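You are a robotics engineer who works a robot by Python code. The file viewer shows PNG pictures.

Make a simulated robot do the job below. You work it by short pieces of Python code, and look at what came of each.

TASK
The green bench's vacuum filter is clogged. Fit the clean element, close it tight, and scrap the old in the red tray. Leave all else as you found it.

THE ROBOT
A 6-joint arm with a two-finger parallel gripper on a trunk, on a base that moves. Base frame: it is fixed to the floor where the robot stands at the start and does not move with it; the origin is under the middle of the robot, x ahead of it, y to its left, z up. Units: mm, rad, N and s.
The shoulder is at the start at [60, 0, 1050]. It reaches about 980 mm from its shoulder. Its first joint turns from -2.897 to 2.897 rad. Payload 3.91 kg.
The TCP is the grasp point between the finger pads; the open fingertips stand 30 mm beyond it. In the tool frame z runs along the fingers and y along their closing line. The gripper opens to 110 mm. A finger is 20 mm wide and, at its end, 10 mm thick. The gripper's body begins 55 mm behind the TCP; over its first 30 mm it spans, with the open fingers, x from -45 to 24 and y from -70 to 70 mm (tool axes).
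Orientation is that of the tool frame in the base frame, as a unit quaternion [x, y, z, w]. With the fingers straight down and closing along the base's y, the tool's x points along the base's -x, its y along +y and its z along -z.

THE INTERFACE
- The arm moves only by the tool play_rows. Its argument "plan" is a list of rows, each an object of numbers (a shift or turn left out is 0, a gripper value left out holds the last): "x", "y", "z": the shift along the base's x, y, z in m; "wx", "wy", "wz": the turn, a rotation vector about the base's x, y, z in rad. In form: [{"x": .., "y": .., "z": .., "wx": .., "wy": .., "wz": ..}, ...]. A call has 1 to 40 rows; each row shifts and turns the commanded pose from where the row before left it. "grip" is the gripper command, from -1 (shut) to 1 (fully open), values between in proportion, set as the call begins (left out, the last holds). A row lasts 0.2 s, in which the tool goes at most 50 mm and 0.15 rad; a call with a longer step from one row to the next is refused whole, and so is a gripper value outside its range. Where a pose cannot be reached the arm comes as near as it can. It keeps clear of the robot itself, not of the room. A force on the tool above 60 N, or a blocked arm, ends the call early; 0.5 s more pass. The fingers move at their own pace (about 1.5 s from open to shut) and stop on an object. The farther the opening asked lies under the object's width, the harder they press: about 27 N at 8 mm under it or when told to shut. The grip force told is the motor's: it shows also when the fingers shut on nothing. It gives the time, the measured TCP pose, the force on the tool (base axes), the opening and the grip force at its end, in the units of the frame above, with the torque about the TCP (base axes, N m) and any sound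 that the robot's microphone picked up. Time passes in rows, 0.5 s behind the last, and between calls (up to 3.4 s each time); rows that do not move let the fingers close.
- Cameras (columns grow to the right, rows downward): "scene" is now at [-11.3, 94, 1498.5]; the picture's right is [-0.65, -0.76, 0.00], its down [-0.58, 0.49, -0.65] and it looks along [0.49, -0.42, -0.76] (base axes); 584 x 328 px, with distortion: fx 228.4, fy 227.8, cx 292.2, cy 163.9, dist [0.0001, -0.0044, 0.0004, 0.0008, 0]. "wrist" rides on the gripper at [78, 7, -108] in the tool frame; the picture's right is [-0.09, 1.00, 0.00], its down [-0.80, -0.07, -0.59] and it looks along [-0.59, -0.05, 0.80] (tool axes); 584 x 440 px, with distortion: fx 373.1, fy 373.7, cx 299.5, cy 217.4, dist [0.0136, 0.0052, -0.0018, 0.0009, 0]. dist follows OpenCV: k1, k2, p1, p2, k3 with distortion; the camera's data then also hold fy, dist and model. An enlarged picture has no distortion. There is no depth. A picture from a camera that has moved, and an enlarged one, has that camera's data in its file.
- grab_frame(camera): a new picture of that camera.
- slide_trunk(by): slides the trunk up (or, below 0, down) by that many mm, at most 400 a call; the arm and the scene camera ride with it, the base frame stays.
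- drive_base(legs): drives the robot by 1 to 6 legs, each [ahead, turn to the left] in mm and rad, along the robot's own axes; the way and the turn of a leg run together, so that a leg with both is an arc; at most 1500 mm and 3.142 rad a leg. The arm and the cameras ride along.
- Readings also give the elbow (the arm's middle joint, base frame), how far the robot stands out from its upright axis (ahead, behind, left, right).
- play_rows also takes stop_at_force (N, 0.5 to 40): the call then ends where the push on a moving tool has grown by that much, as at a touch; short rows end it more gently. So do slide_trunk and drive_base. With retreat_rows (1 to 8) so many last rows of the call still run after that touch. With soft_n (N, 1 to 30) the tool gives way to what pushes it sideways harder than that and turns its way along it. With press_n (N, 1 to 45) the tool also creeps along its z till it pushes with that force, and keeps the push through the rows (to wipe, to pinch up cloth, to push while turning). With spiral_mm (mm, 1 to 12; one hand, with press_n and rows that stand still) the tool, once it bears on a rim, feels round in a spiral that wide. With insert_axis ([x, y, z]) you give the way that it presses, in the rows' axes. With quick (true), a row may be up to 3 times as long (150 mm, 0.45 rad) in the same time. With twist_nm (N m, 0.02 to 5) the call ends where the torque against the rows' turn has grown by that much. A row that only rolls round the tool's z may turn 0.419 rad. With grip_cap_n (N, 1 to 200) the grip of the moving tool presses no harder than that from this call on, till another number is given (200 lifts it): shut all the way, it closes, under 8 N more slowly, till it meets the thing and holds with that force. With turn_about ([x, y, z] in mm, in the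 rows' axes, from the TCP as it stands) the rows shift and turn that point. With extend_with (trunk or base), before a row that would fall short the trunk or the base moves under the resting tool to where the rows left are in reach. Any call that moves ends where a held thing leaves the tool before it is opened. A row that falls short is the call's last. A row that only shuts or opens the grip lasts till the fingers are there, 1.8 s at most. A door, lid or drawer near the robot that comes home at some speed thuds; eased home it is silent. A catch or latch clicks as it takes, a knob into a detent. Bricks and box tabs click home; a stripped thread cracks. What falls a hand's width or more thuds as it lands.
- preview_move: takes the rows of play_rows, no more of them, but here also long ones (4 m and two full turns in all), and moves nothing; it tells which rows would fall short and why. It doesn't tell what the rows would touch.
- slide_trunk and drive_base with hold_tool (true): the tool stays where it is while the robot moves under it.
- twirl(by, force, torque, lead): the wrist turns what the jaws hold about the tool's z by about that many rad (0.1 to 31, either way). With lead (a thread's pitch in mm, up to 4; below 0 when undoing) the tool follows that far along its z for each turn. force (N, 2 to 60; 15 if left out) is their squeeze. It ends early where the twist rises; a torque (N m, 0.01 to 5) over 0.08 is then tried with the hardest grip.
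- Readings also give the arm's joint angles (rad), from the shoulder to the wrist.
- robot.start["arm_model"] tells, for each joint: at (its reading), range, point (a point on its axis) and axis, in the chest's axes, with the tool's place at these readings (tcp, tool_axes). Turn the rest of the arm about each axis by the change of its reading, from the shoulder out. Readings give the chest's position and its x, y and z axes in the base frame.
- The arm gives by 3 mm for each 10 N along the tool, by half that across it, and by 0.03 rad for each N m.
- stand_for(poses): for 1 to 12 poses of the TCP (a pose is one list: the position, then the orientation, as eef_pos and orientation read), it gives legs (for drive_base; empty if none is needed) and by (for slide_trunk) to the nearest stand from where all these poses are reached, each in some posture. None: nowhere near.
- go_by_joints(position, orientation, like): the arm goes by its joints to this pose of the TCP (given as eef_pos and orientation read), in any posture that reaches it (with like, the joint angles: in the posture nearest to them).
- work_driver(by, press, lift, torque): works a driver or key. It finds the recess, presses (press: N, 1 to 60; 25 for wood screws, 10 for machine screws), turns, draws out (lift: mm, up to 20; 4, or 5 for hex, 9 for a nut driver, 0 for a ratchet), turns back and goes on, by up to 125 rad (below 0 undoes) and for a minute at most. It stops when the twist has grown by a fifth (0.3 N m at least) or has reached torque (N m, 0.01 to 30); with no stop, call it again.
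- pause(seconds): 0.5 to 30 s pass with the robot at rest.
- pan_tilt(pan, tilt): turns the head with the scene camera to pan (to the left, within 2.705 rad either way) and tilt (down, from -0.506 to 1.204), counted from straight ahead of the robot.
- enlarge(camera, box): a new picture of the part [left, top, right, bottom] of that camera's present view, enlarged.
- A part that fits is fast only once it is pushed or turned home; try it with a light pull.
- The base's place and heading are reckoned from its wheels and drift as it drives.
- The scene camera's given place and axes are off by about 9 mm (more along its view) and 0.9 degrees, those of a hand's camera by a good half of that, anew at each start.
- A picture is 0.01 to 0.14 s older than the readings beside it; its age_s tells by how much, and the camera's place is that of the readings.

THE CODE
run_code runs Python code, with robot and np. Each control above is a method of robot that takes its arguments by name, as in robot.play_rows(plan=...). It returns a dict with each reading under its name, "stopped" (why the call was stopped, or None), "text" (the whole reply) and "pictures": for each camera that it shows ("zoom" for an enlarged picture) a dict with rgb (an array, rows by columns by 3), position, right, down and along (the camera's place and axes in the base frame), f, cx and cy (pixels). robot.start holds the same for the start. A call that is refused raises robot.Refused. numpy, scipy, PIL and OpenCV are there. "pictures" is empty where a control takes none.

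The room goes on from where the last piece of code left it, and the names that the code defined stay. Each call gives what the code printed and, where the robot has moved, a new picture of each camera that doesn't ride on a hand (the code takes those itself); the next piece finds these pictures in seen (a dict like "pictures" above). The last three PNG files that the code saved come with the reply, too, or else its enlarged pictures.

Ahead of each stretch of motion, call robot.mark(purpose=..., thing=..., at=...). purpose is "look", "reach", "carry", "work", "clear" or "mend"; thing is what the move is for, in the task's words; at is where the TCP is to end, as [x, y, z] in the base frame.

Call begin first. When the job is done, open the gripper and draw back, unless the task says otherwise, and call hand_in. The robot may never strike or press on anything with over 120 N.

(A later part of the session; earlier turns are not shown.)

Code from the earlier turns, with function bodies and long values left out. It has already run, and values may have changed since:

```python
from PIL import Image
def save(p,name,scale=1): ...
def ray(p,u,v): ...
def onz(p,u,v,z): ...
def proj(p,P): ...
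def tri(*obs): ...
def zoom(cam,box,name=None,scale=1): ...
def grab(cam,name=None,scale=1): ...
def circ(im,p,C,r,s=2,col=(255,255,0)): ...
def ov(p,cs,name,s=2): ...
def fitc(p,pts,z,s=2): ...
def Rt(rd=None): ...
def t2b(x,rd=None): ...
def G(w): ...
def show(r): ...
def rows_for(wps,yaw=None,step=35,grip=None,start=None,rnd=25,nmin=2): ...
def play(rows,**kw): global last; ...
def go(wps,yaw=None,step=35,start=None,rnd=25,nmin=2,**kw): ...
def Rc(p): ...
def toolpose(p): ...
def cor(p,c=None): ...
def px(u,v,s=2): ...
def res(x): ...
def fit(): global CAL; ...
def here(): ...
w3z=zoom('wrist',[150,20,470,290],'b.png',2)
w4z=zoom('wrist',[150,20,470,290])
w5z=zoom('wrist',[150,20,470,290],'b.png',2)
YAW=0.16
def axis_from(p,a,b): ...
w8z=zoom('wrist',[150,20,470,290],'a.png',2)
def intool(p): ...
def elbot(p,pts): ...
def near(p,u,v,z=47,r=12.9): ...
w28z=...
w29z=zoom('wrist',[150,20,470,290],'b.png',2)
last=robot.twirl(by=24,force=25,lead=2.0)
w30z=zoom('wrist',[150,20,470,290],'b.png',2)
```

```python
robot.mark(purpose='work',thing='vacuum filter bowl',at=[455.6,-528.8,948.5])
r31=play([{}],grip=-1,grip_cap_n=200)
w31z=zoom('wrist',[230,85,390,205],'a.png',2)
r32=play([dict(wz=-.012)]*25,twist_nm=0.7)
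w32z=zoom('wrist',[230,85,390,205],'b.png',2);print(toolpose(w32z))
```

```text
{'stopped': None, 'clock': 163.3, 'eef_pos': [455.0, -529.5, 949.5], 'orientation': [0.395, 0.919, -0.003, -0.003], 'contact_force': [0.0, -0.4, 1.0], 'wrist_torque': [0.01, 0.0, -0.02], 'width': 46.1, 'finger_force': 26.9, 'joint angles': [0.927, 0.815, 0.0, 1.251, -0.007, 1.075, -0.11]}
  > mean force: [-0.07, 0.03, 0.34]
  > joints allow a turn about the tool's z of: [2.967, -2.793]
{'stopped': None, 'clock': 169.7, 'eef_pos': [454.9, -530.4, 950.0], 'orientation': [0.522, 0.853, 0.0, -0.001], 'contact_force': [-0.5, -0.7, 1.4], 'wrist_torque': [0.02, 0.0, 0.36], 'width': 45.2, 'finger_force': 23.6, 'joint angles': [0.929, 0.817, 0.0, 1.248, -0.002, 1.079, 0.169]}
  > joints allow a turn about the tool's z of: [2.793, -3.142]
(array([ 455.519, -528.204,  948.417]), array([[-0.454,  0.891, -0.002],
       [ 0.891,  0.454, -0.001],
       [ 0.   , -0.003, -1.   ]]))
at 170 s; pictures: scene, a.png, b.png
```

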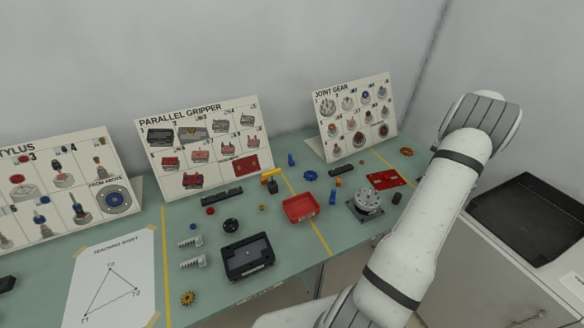

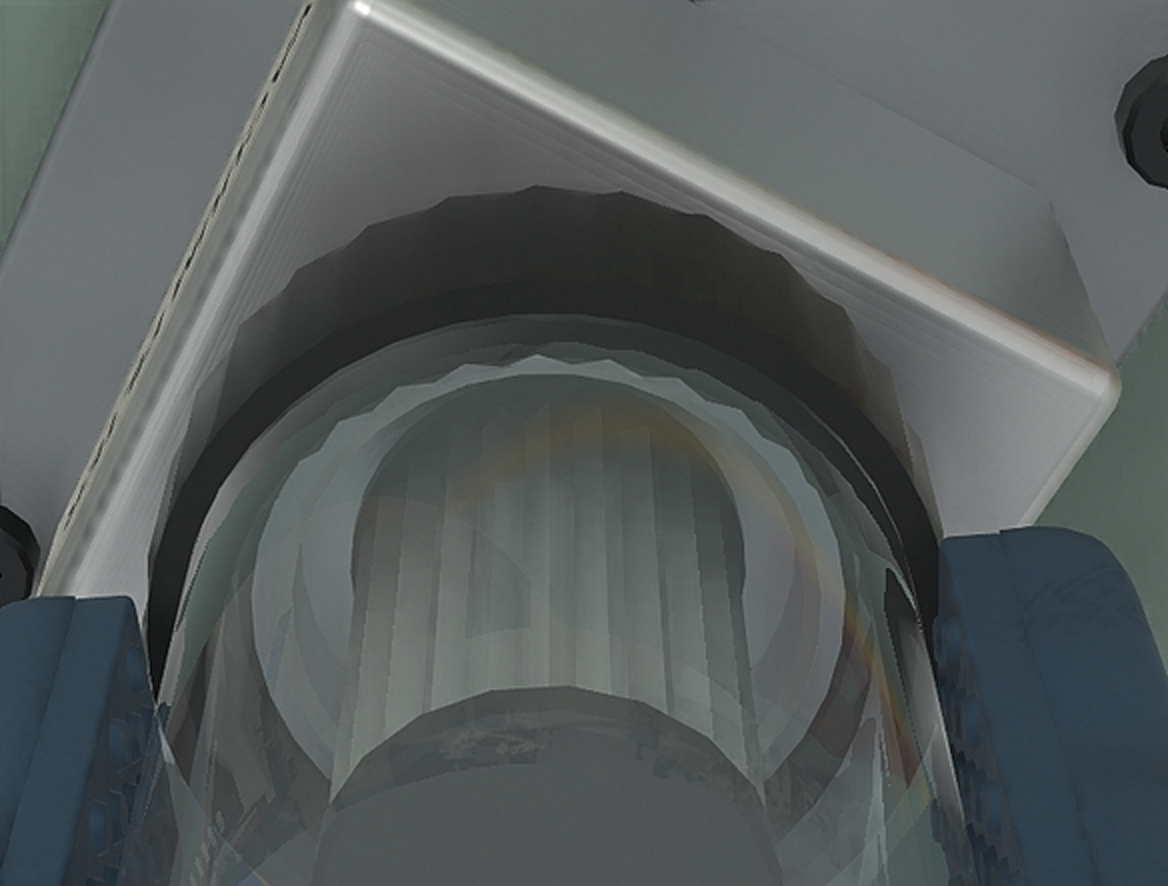

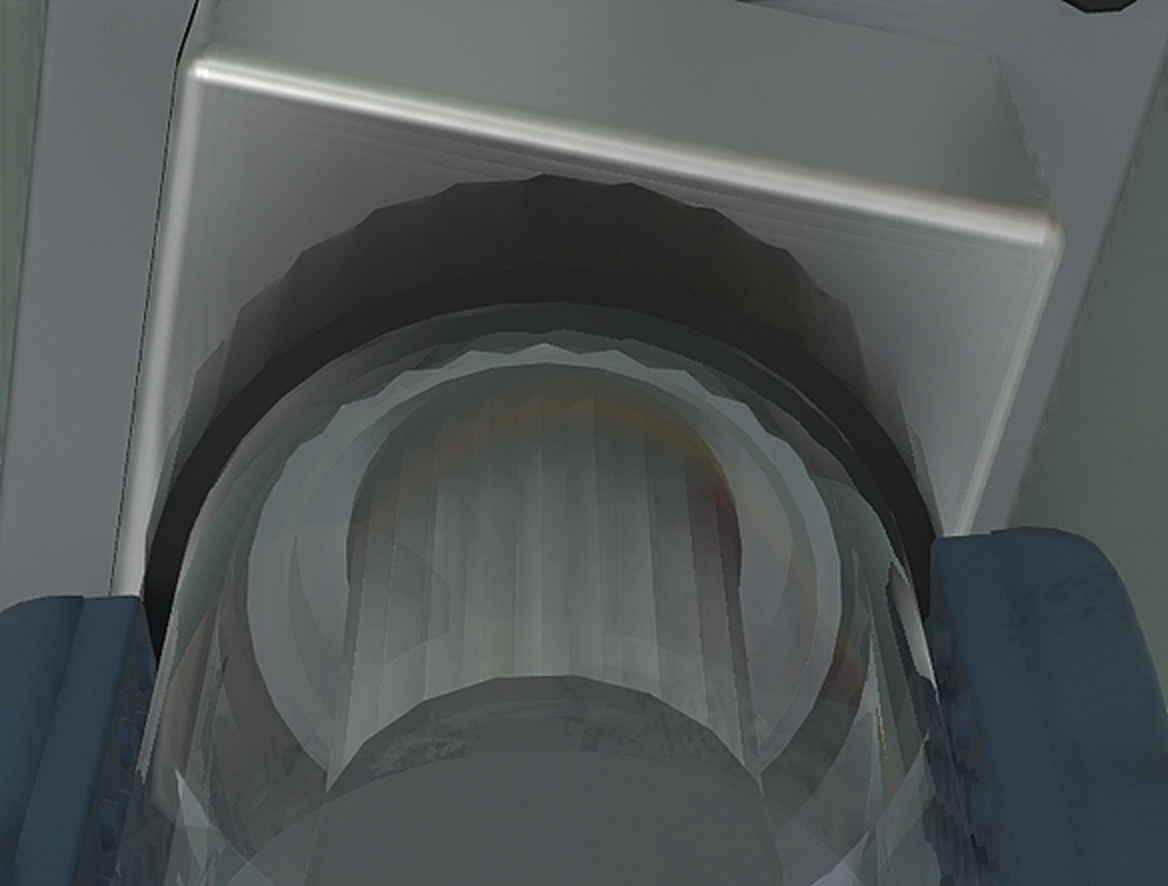

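```python
def teeth(p,pts,corner=None):
    c=cor(p);xy,r,e=fitc(c,pts,899.5)
    a=np.array([np.arctan2(*(onz(c,*px(u,v),899.5)[:2]-xy)[::-1]) for u,v in pts]);a=np.unwrap(a)
    o=[np.arctan2(*(onz(c,*px(*corner[1]),899.5)[:2]-onz(c,*px(*corner[0]),899.5)[:2])[::-1])] if corner else None
    print(xy,r,e,a,np.diff(a).mean(),np.mod(a,2*np.pi/24),o)
teeth(w31z,[(241,324),(297,269),(367,226),(448,198),(536,185),(624,192),(707,215),(782,254),(845,307),(889,370)],[(360,8),(1103,378)])
teeth(w32z,[(243,305),(302,251),(374,210),(457,183),(546,174),(632,183),(715,209),(789,250),(848,304)],[(203,68),(1045,230)])
save(w4z,'a.png',2)
```

```text
[ 455.844 -528.659] 25.2 0.04 [3.113 2.91  2.704 2.495 2.281 2.07  1.861 1.651 1.441 1.237] -0.2084144544178958 [0.233 0.03  0.086 0.139 0.187 0.237 0.028 0.081 0.132 0.19 ] [np.float64(0.21411189229406402)]
[ 455.135 -527.715] 25.38 0.02 [2.794 2.591 2.386 2.177 1.964 1.759 1.549 1.34  1.137] -0.20721553226368844 [0.176 0.234 0.03  0.082 0.132 0.188 0.24  0.031 0.089] [np.float64(0.20050069533690493)]
at 170 s; pictures: a.png
```

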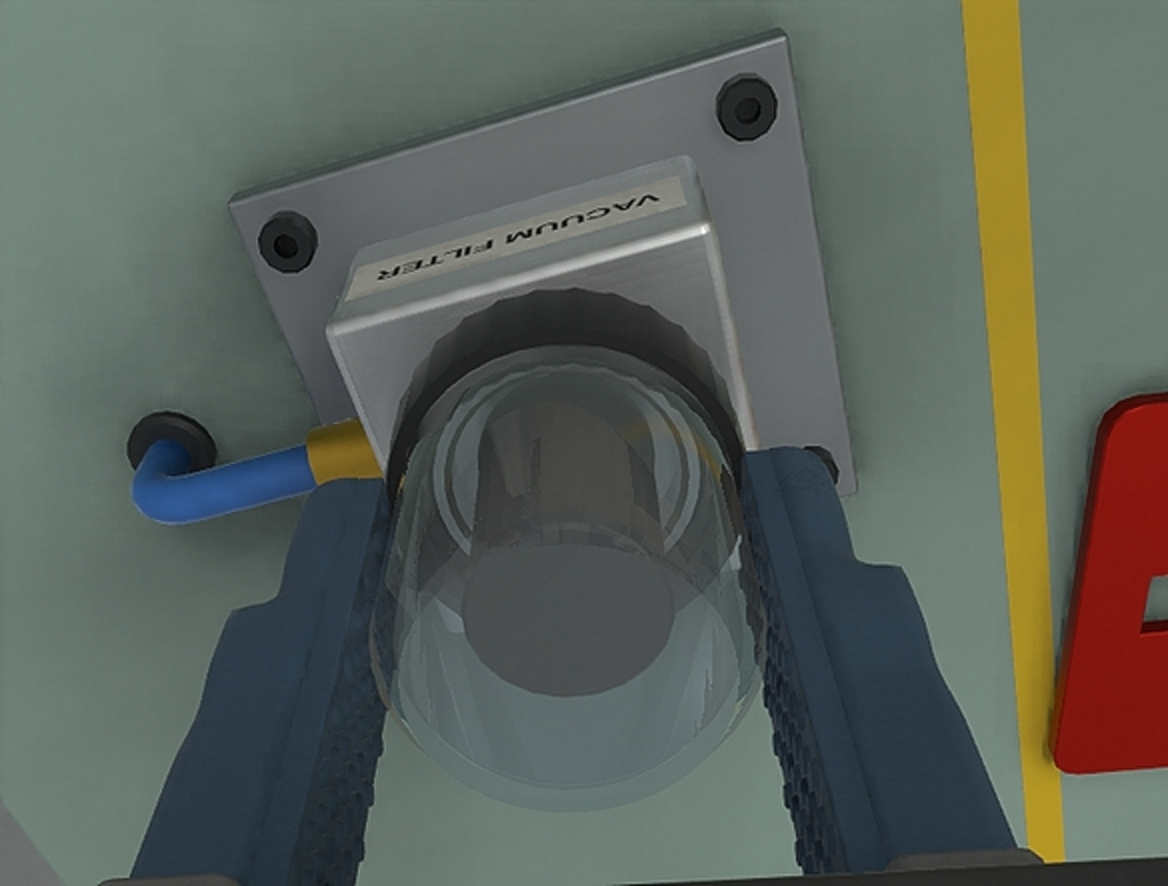

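```python
from scipy.ndimage import map_coordinates
def strip(p,C,a0,a1,z=899.5):
    c=cor(p);th=np.linspace(a0,a1,1100);rr=np.linspace(27.5,23,90)
    T,Rr=np.meshgrid(th,rr);P=np.stack([C[0]+Rr*np.cos(T),C[1]+Rr*np.sin(T),np.full_like(T,z)],-1)-c['position']
    u=c['cx']+c['f']*(P@c['right'])/(P@c['along']);v=c['cy']+c['f']*(P@c['down'])/(P@c['along'])
    g=map_coordinates(p['rgb'].astype(float).mean(2),[v,u],order=3)
    n=(g-g[-12:].mean(0))/(g[:12].mean(0)-g[-12:].mean(0));e=1-np.clip(n,0,1).mean(0)
    e-=np.polyval(np.polyfit(th-th.mean(),e,4),th-th.mean())
    zc=(e*np.hanning(len(e))*np.exp(1j*30*th)).sum()
    return g,np.angle(zc)/30,abs(zc)
ims=[]
for nm,p,e,z,a,edge in [('w3',w3z,(574,296),899.5,3.14,[(334,338),(717,231)]),('w4',w4z,(567,289),899.5,3.14,[(327,331),(711,223)]),('w5',w5z,(567,290),912.5,3.3,[(367,262),(746,220)]),('w8',w8z,(567,297),905.5,3.3,[(352,287),(742,241)]),('w29',w29z,(566,291),905.5,3.3,[(351,281),(740,235)]),('w31',w31z,(550,186),899.5,2.3,[(360,8),(1103,378)]),('w32',w32z,(546,175),899.5,2.0,[(203,68),(1045,230)])]:
    t,Rr=toolpose(p);X=onz(intool(p),*px(*e),t[2]-z)-[25.2,1.9,0];C=(t+Rr@X)[:2]
    g,ph,am=strip(p,C,a-.7,a+.7,z);c=cor(p)
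    ed=np.arctan2(*(onz(c,*px(*edge[1]),899.5)[:2]-onz(c,*px(*edge[0]),899.5)[:2])[::-1])%(np.pi/2)
    print(nm,C,round(ph,3),round(am,1),round(ed,3),round((ph-ed)%(2*np.pi/30),3));ims.append(g)
Image.fromarray(np.clip(np.vstack(ims)*1.5,0,255).astype(np.uint8)).save('a.png')
```

```text
w3 [ 455.195 -527.572] 0.056 3.4 0.196 0.07
w4 [ 456.093 -528.181] 0.063 4.8 0.194 0.078
w5 [ 457.226 -529.595] 0.008 7.9 0.194 0.023
w8 [ 456.193 -528.64 ] -0.097 6.3 0.198 0.123
w29 [ 456.005 -528.45 ] -0.073 7.0 0.194 0.152
w31 [ 455.968 -528.726] -0.049 6.9 0.214 0.156
w32 [ 455.181 -527.656] 0.085 10.7 0.201 0.094
at 170 s; pictures: a.png
```

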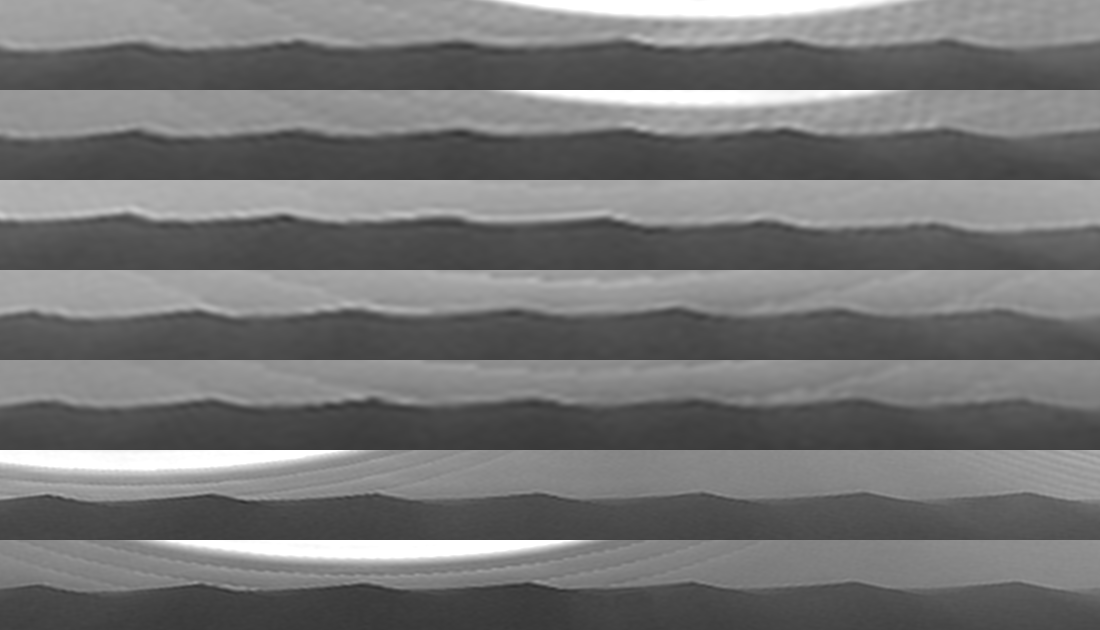

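```python
robot.mark(purpose='work',thing='vacuum filter bowl',at=[455.6,-528.8,948.5])
r33=play([dict(wz=-.015)]*5,twist_nm=0.5)
w33z=zoom('wrist',[230,85,390,205],'b.png',2);print(toolpose(w33z))
```

```text
{'stopped': None, 'clock': 171.5, 'eef_pos': [454.6, -530.1, 950.0], 'orientation': [0.548, 0.837, 0.0, 0.0], 'contact_force': [1.3, -1.3, 3.3], 'wrist_torque': [0.03, -0.01, 0.85], 'width': 45.1, 'finger_force': 24.1, 'joint angles': [0.93, 0.817, 0.0, 1.248, 0.0, 1.079, 0.229]}
  > joints allow a turn about the tool's z of: [2.618, -3.142]
(array([ 455.436, -528.539,  947.696]), array([[-0.401,  0.916, -0.005],
       [ 0.916,  0.401,  0.001],
       [ 0.003, -0.004, -1.   ]]))
at 172 s; pictures: scene, b.png
```

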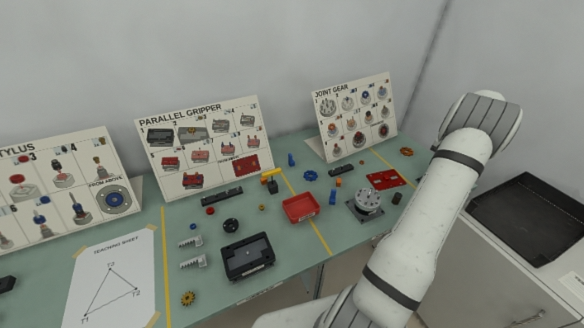

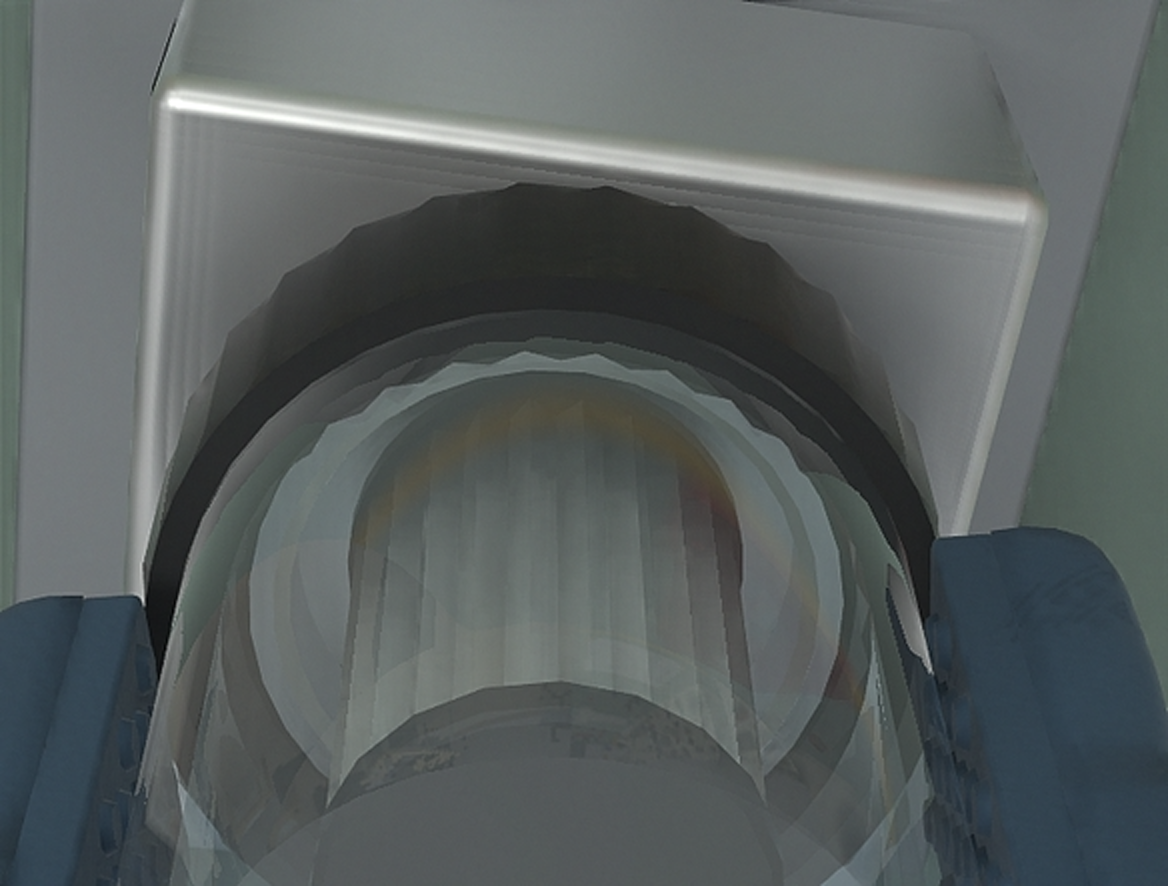

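```python
robot.mark(purpose='clear',thing='vacuum filter bowl',at=[455.6,-528.5,1000])
play([{}],grip=G(60))
w34z=zoom('wrist',[230,85,390,205],'a.png',2)
robot.mark(purpose='reach',thing='old element',at=[407.3,-340.2,905])
h=here()
r35=go([[h[0],h[1],1008],[407.3,-340.2,995],[407.3,-340.2,906]],start=h,yaw=YAW,step=22,rnd=22)
w35z=zoom('wrist',[150,20,470,290],'b.png',2);print(toolpose(w35z))
```

```text
{'stopped': None, 'clock': 172.3, 'eef_pos': [454.2, -529.3, 948.4], 'orientation': [0.557, 0.83, -0.003, 0.0], 'contact_force': [-0.3, 0.0, 0.3], 'wrist_torque': [0.02, 0.03, -0.01], 'width': 60.2, 'finger_force': 0.0, 'joint angles': [0.929, 0.813, 0.0, 1.258, -0.007, 1.068, 0.26]}
  > mean force: [0.8, -0.52, 1.26]
  > joints allow a turn about the tool's z of: [2.618, -3.142]
{'stopped': None, 'clock': 176.2, 'eef_pos': [408.9, -338.2, 908.0], 'orientation': [-0.077, 0.997, 0.001, -0.002], 'contact_force': [-0.8, 0.1, -0.3], 'wrist_torque': [-0.02, -0.01, -0.03], 'width': 60.2, 'finger_force': 0.0, 'joint angles': [0.768, 0.51, 0.0, 1.967, -0.007, 0.668, -0.918]}
  > joints allow a turn about the tool's z of: [3.84, -2.094]
(array([ 409.446, -337.597,  906.687]), array([[-0.988, -0.153, -0.007],
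       [-0.153,  0.988, -0.001],
       [ 0.007, -0.   , -1.   ]]))
at 176 s; pictures: scene, a.png, b.png
```

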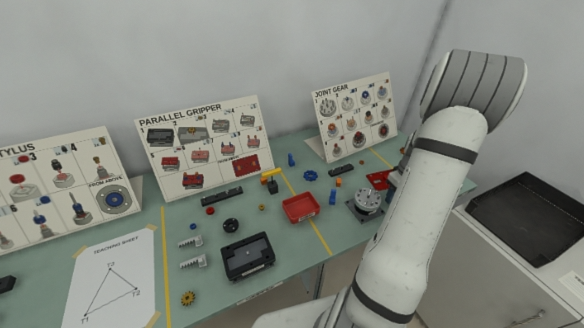

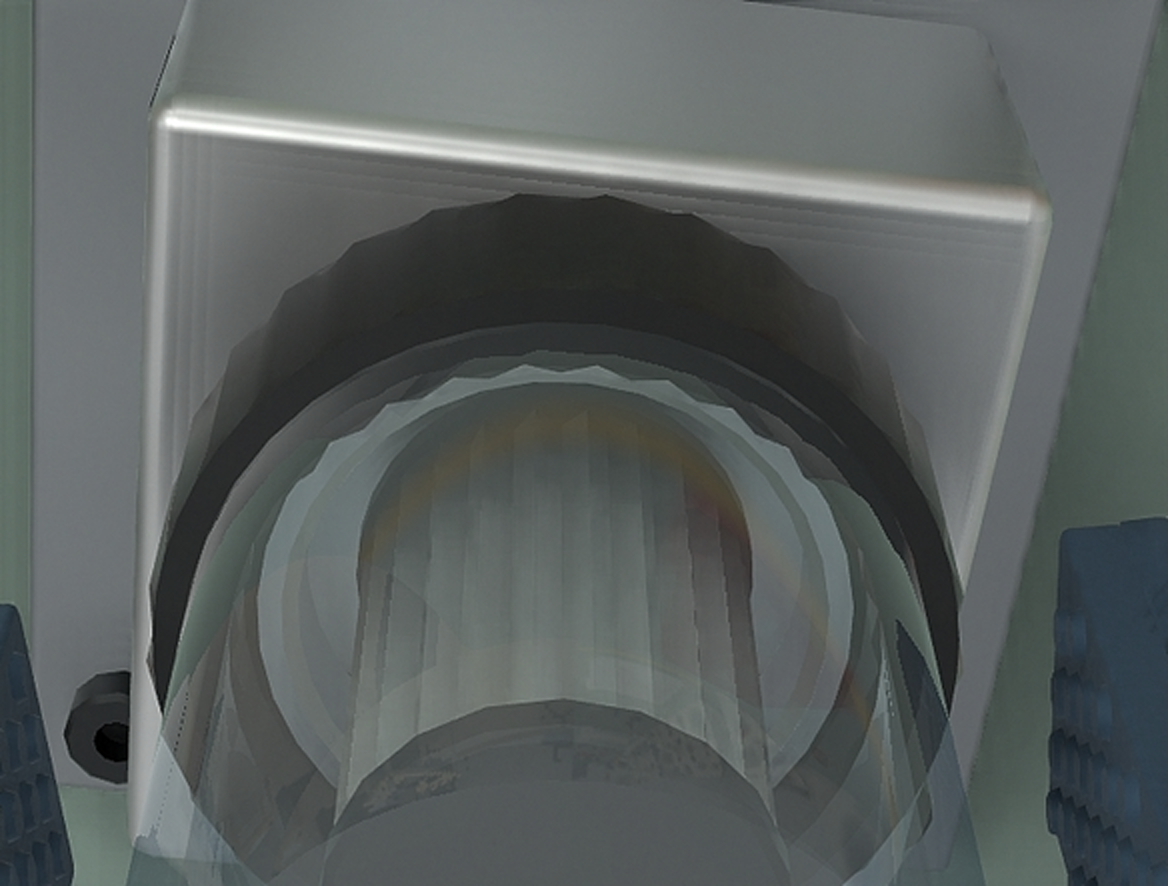

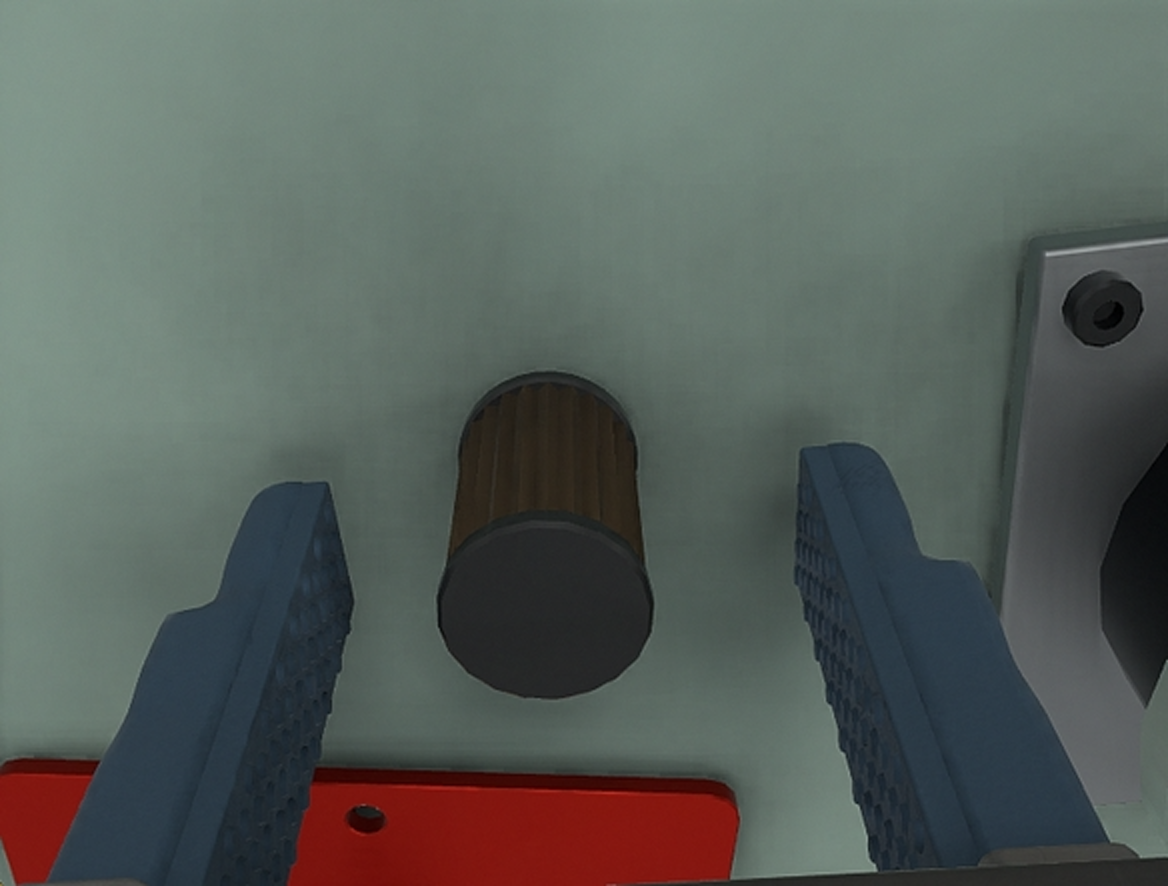

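```python
robot.mark(purpose='reach',thing='old element',at=[407.8,-340.4,906])
r36=play([dict(x=-.0015,y=-.0028,z=-.0005)]+[{}]*7,grip=-1,grip_cap_n=16)
if 23<r36['width']<27 and r36['finger_force']>10:
    robot.mark(purpose='carry',thing='old element',at=[459,-4,908])
    h=here()
    r37=go([[h[0],h[1],990],[485,-255,1022],[459,-4,1000],[459,-4,921]],start=h,step=27,rnd=35)
    w37=grab('wrist','a.png',2);print(toolpose(w37))
```

```text
{'stopped': None, 'clock': 177.9, 'eef_pos': [407.6, -341.8, 908.4], 'orientation': [-0.077, 0.997, 0.001, -0.002], 'contact_force': [0.1, -0.5, 0.9], 'wrist_torque': [-0.01, 0.02, -0.02], 'width': 24.9, 'finger_force': 15.0, 'joint angles': [0.775, 0.513, 0.0, 1.962, -0.007, 0.672, -0.925]}
  > mean force: [0.3, 0.12, 0.1]
  > joints allow a turn about the tool's z of: [3.84, -2.094]
{'stopped': None, 'clock': 182.5, 'eef_pos': [456.9, -5.5, 919.4], 'orientation': [-0.076, 0.997, 0.0, -0.002], 'contact_force': [0.2, -0.4, -0.2], 'wrist_torque': [0.04, -0.03, -0.02], 'width': 24.9, 'finger_force': 14.9, 'joint angles': [0.016, 0.332, 0.0, 2.239, -0.003, 0.574, -0.168]}
  > joints allow a turn about the tool's z of: [3.142, -2.793]
(array([457.257,  -6.312, 919.32 ]), array([[-0.988, -0.151, -0.005],
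       [-0.151,  0.988, -0.004],
       [ 0.005, -0.003, -1.   ]]))
at 183 s; pictures: scene, a.png
```

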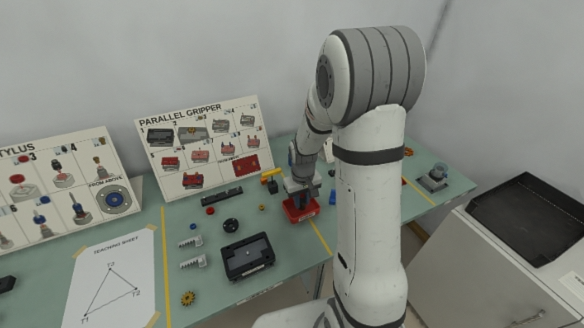

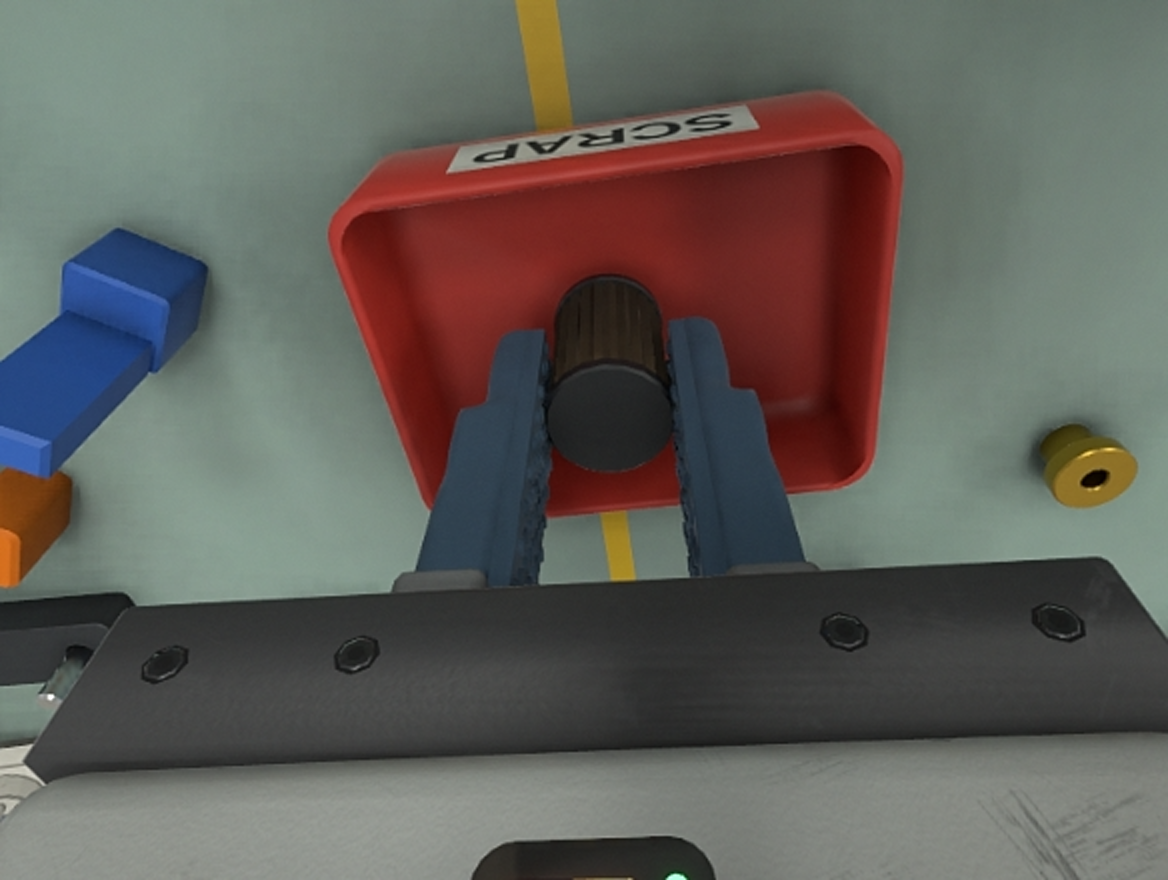

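```python
robot.mark(purpose='carry',thing='old element',at=[458,-6,908])
r38=play([dict(z=-.002)]*10,stop_at_force=3)
if r38['stopped'] and 'force' in r38['stopped']:
    robot.mark(purpose='clear',thing='old element',at=[440,-6,1060])
    play([{}],grip=G(48))
    h=here()
    r39=go([[h[0],h[1],950]],start=h,step=16)
    r40=go([[440,-6,1060]],start=here(),step=28,grip=1)
w40=grab('wrist','a.png',2)
z40=zoom('scene',[408,152,468,198],'b.png',2)
z41=zoom('scene',[200,140,350,250],'c.png',2)
```

```text
{'stopped': "stopped in row 6: the force on the tool changed by as much as was asked; the commanded pose now lies on the row's line, as far along as the tool got", 'clock': 184.2, 'eef_pos': [457.0, -5.5, 911.4], 'orientation': [-0.076, 0.997, 0.0, -0.002], 'contact_force': [-0.4, -0.2, 1.2], 'wrist_torque': [0.0, 0.03, 0.0], 'width': 24.9, 'finger_force': 14.8, 'joint angles': [0.014, 0.349, 0.0, 2.243, -0.003, 0.553, -0.166]}
  > joints allow a turn about the tool's z of: [3.142, -2.793]
  > stopped in row 6: the force on the tool changed by as much as was asked; the commanded pose now lies on the row's line, as far along as the tool got
{'stopped': None, 'clock': 185.0, 'eef_pos': [457.1, -5.5, 911.2], 'orientation': [-0.077, 0.997, 0.0, -0.002], 'contact_force': [-0.3, 0.2, -0.1], 'wrist_torque': [0.03, 0.02, 0.04], 'width': 47.9, 'finger_force': 0.0, 'joint angles': [0.014, 0.351, 0.0, 2.243, -0.003, 0.553, -0.166]}
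  > mean force: [-0.39, 0.18, 0.28]
  > joints allow a turn about the tool's z of: [3.142, -2.793]
{'stopped': None, 'clock': 186.4, 'eef_pos': [458.5, -6.9, 952.2], 'orientation': [-0.077, 0.997, 0.0, -0.002], 'contact_force': [0.3, -0.8, 0.3], 'wrist_torque': [0.03, -0.01, 0.04], 'width': 47.9, 'finger_force': 0.1, 'joint angles': [0.016, 0.267, 0.0, 2.213, -0.002, 0.665, -0.168]}
  > joints allow a turn about the tool's z of: [3.142, -2.793]
{'stopped': None, 'clock': 188.0, 'eef_pos': [437.4, -6.0, 1060.5], 'orientation': [-0.077, 0.997, -0.001, -0.001], 'contact_force': [0.0, -0.4, 0.2], 'wrist_torque': [0.0, -0.01, 0.01], 'width': 110.3, 'finger_force': 0.1, 'joint angles': [0.016, 0.042, 0.0, 2.143, -0.002, 0.96, -0.169]}
  > joints allow a turn about the tool's z of: [3.142, -2.793]
at 188 s; pictures: scene, a.png, b.png, c.png
```

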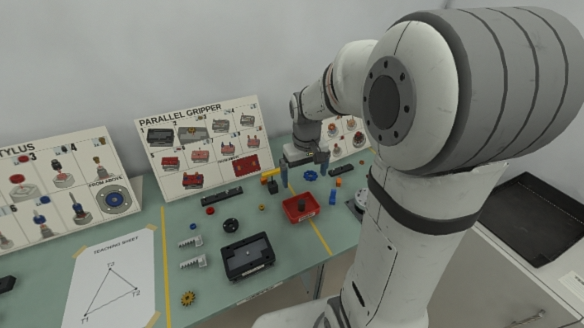

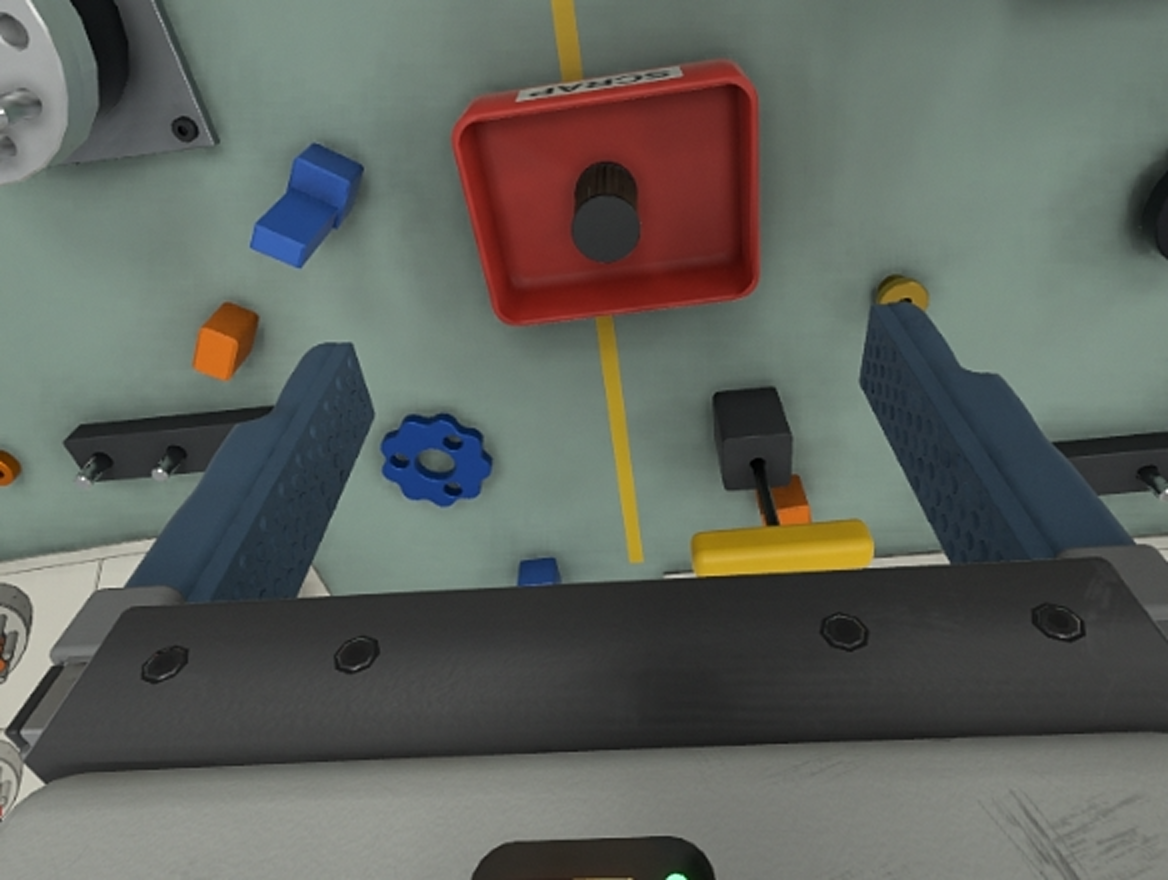

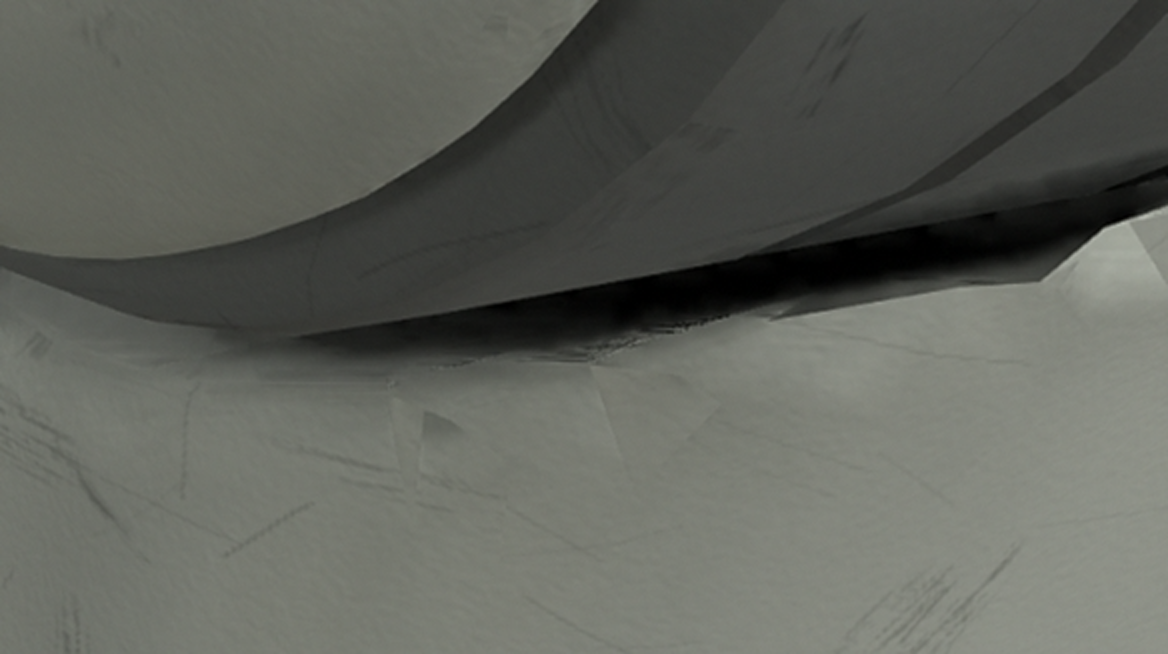

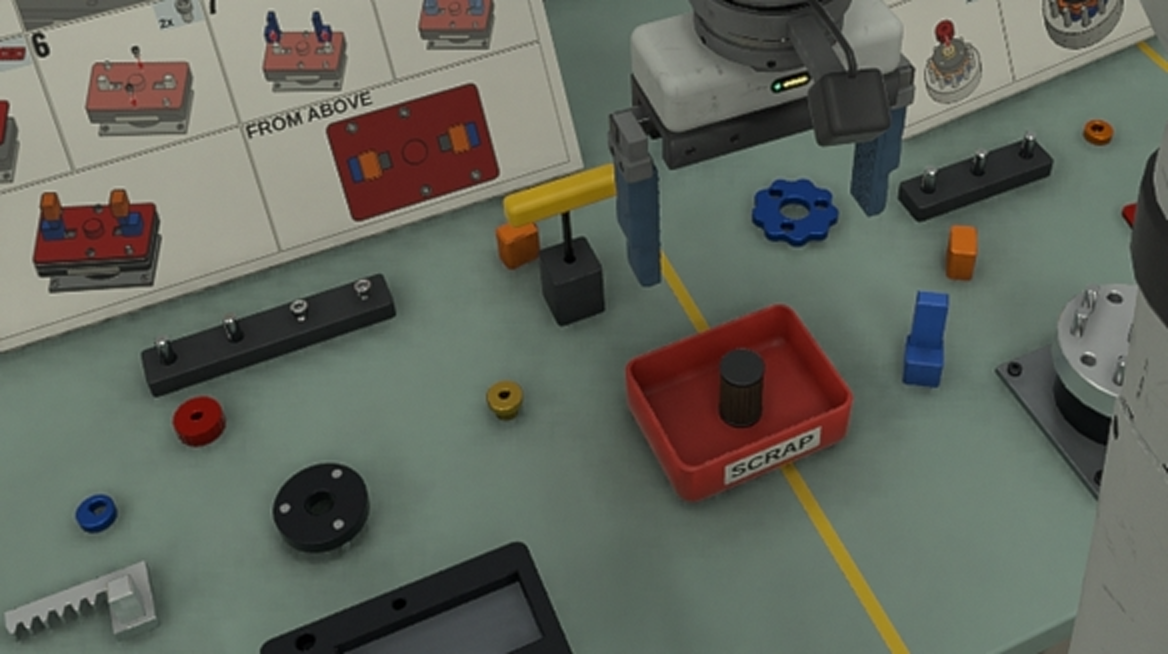

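Request:
hand_in()

```text
Handed in.
```

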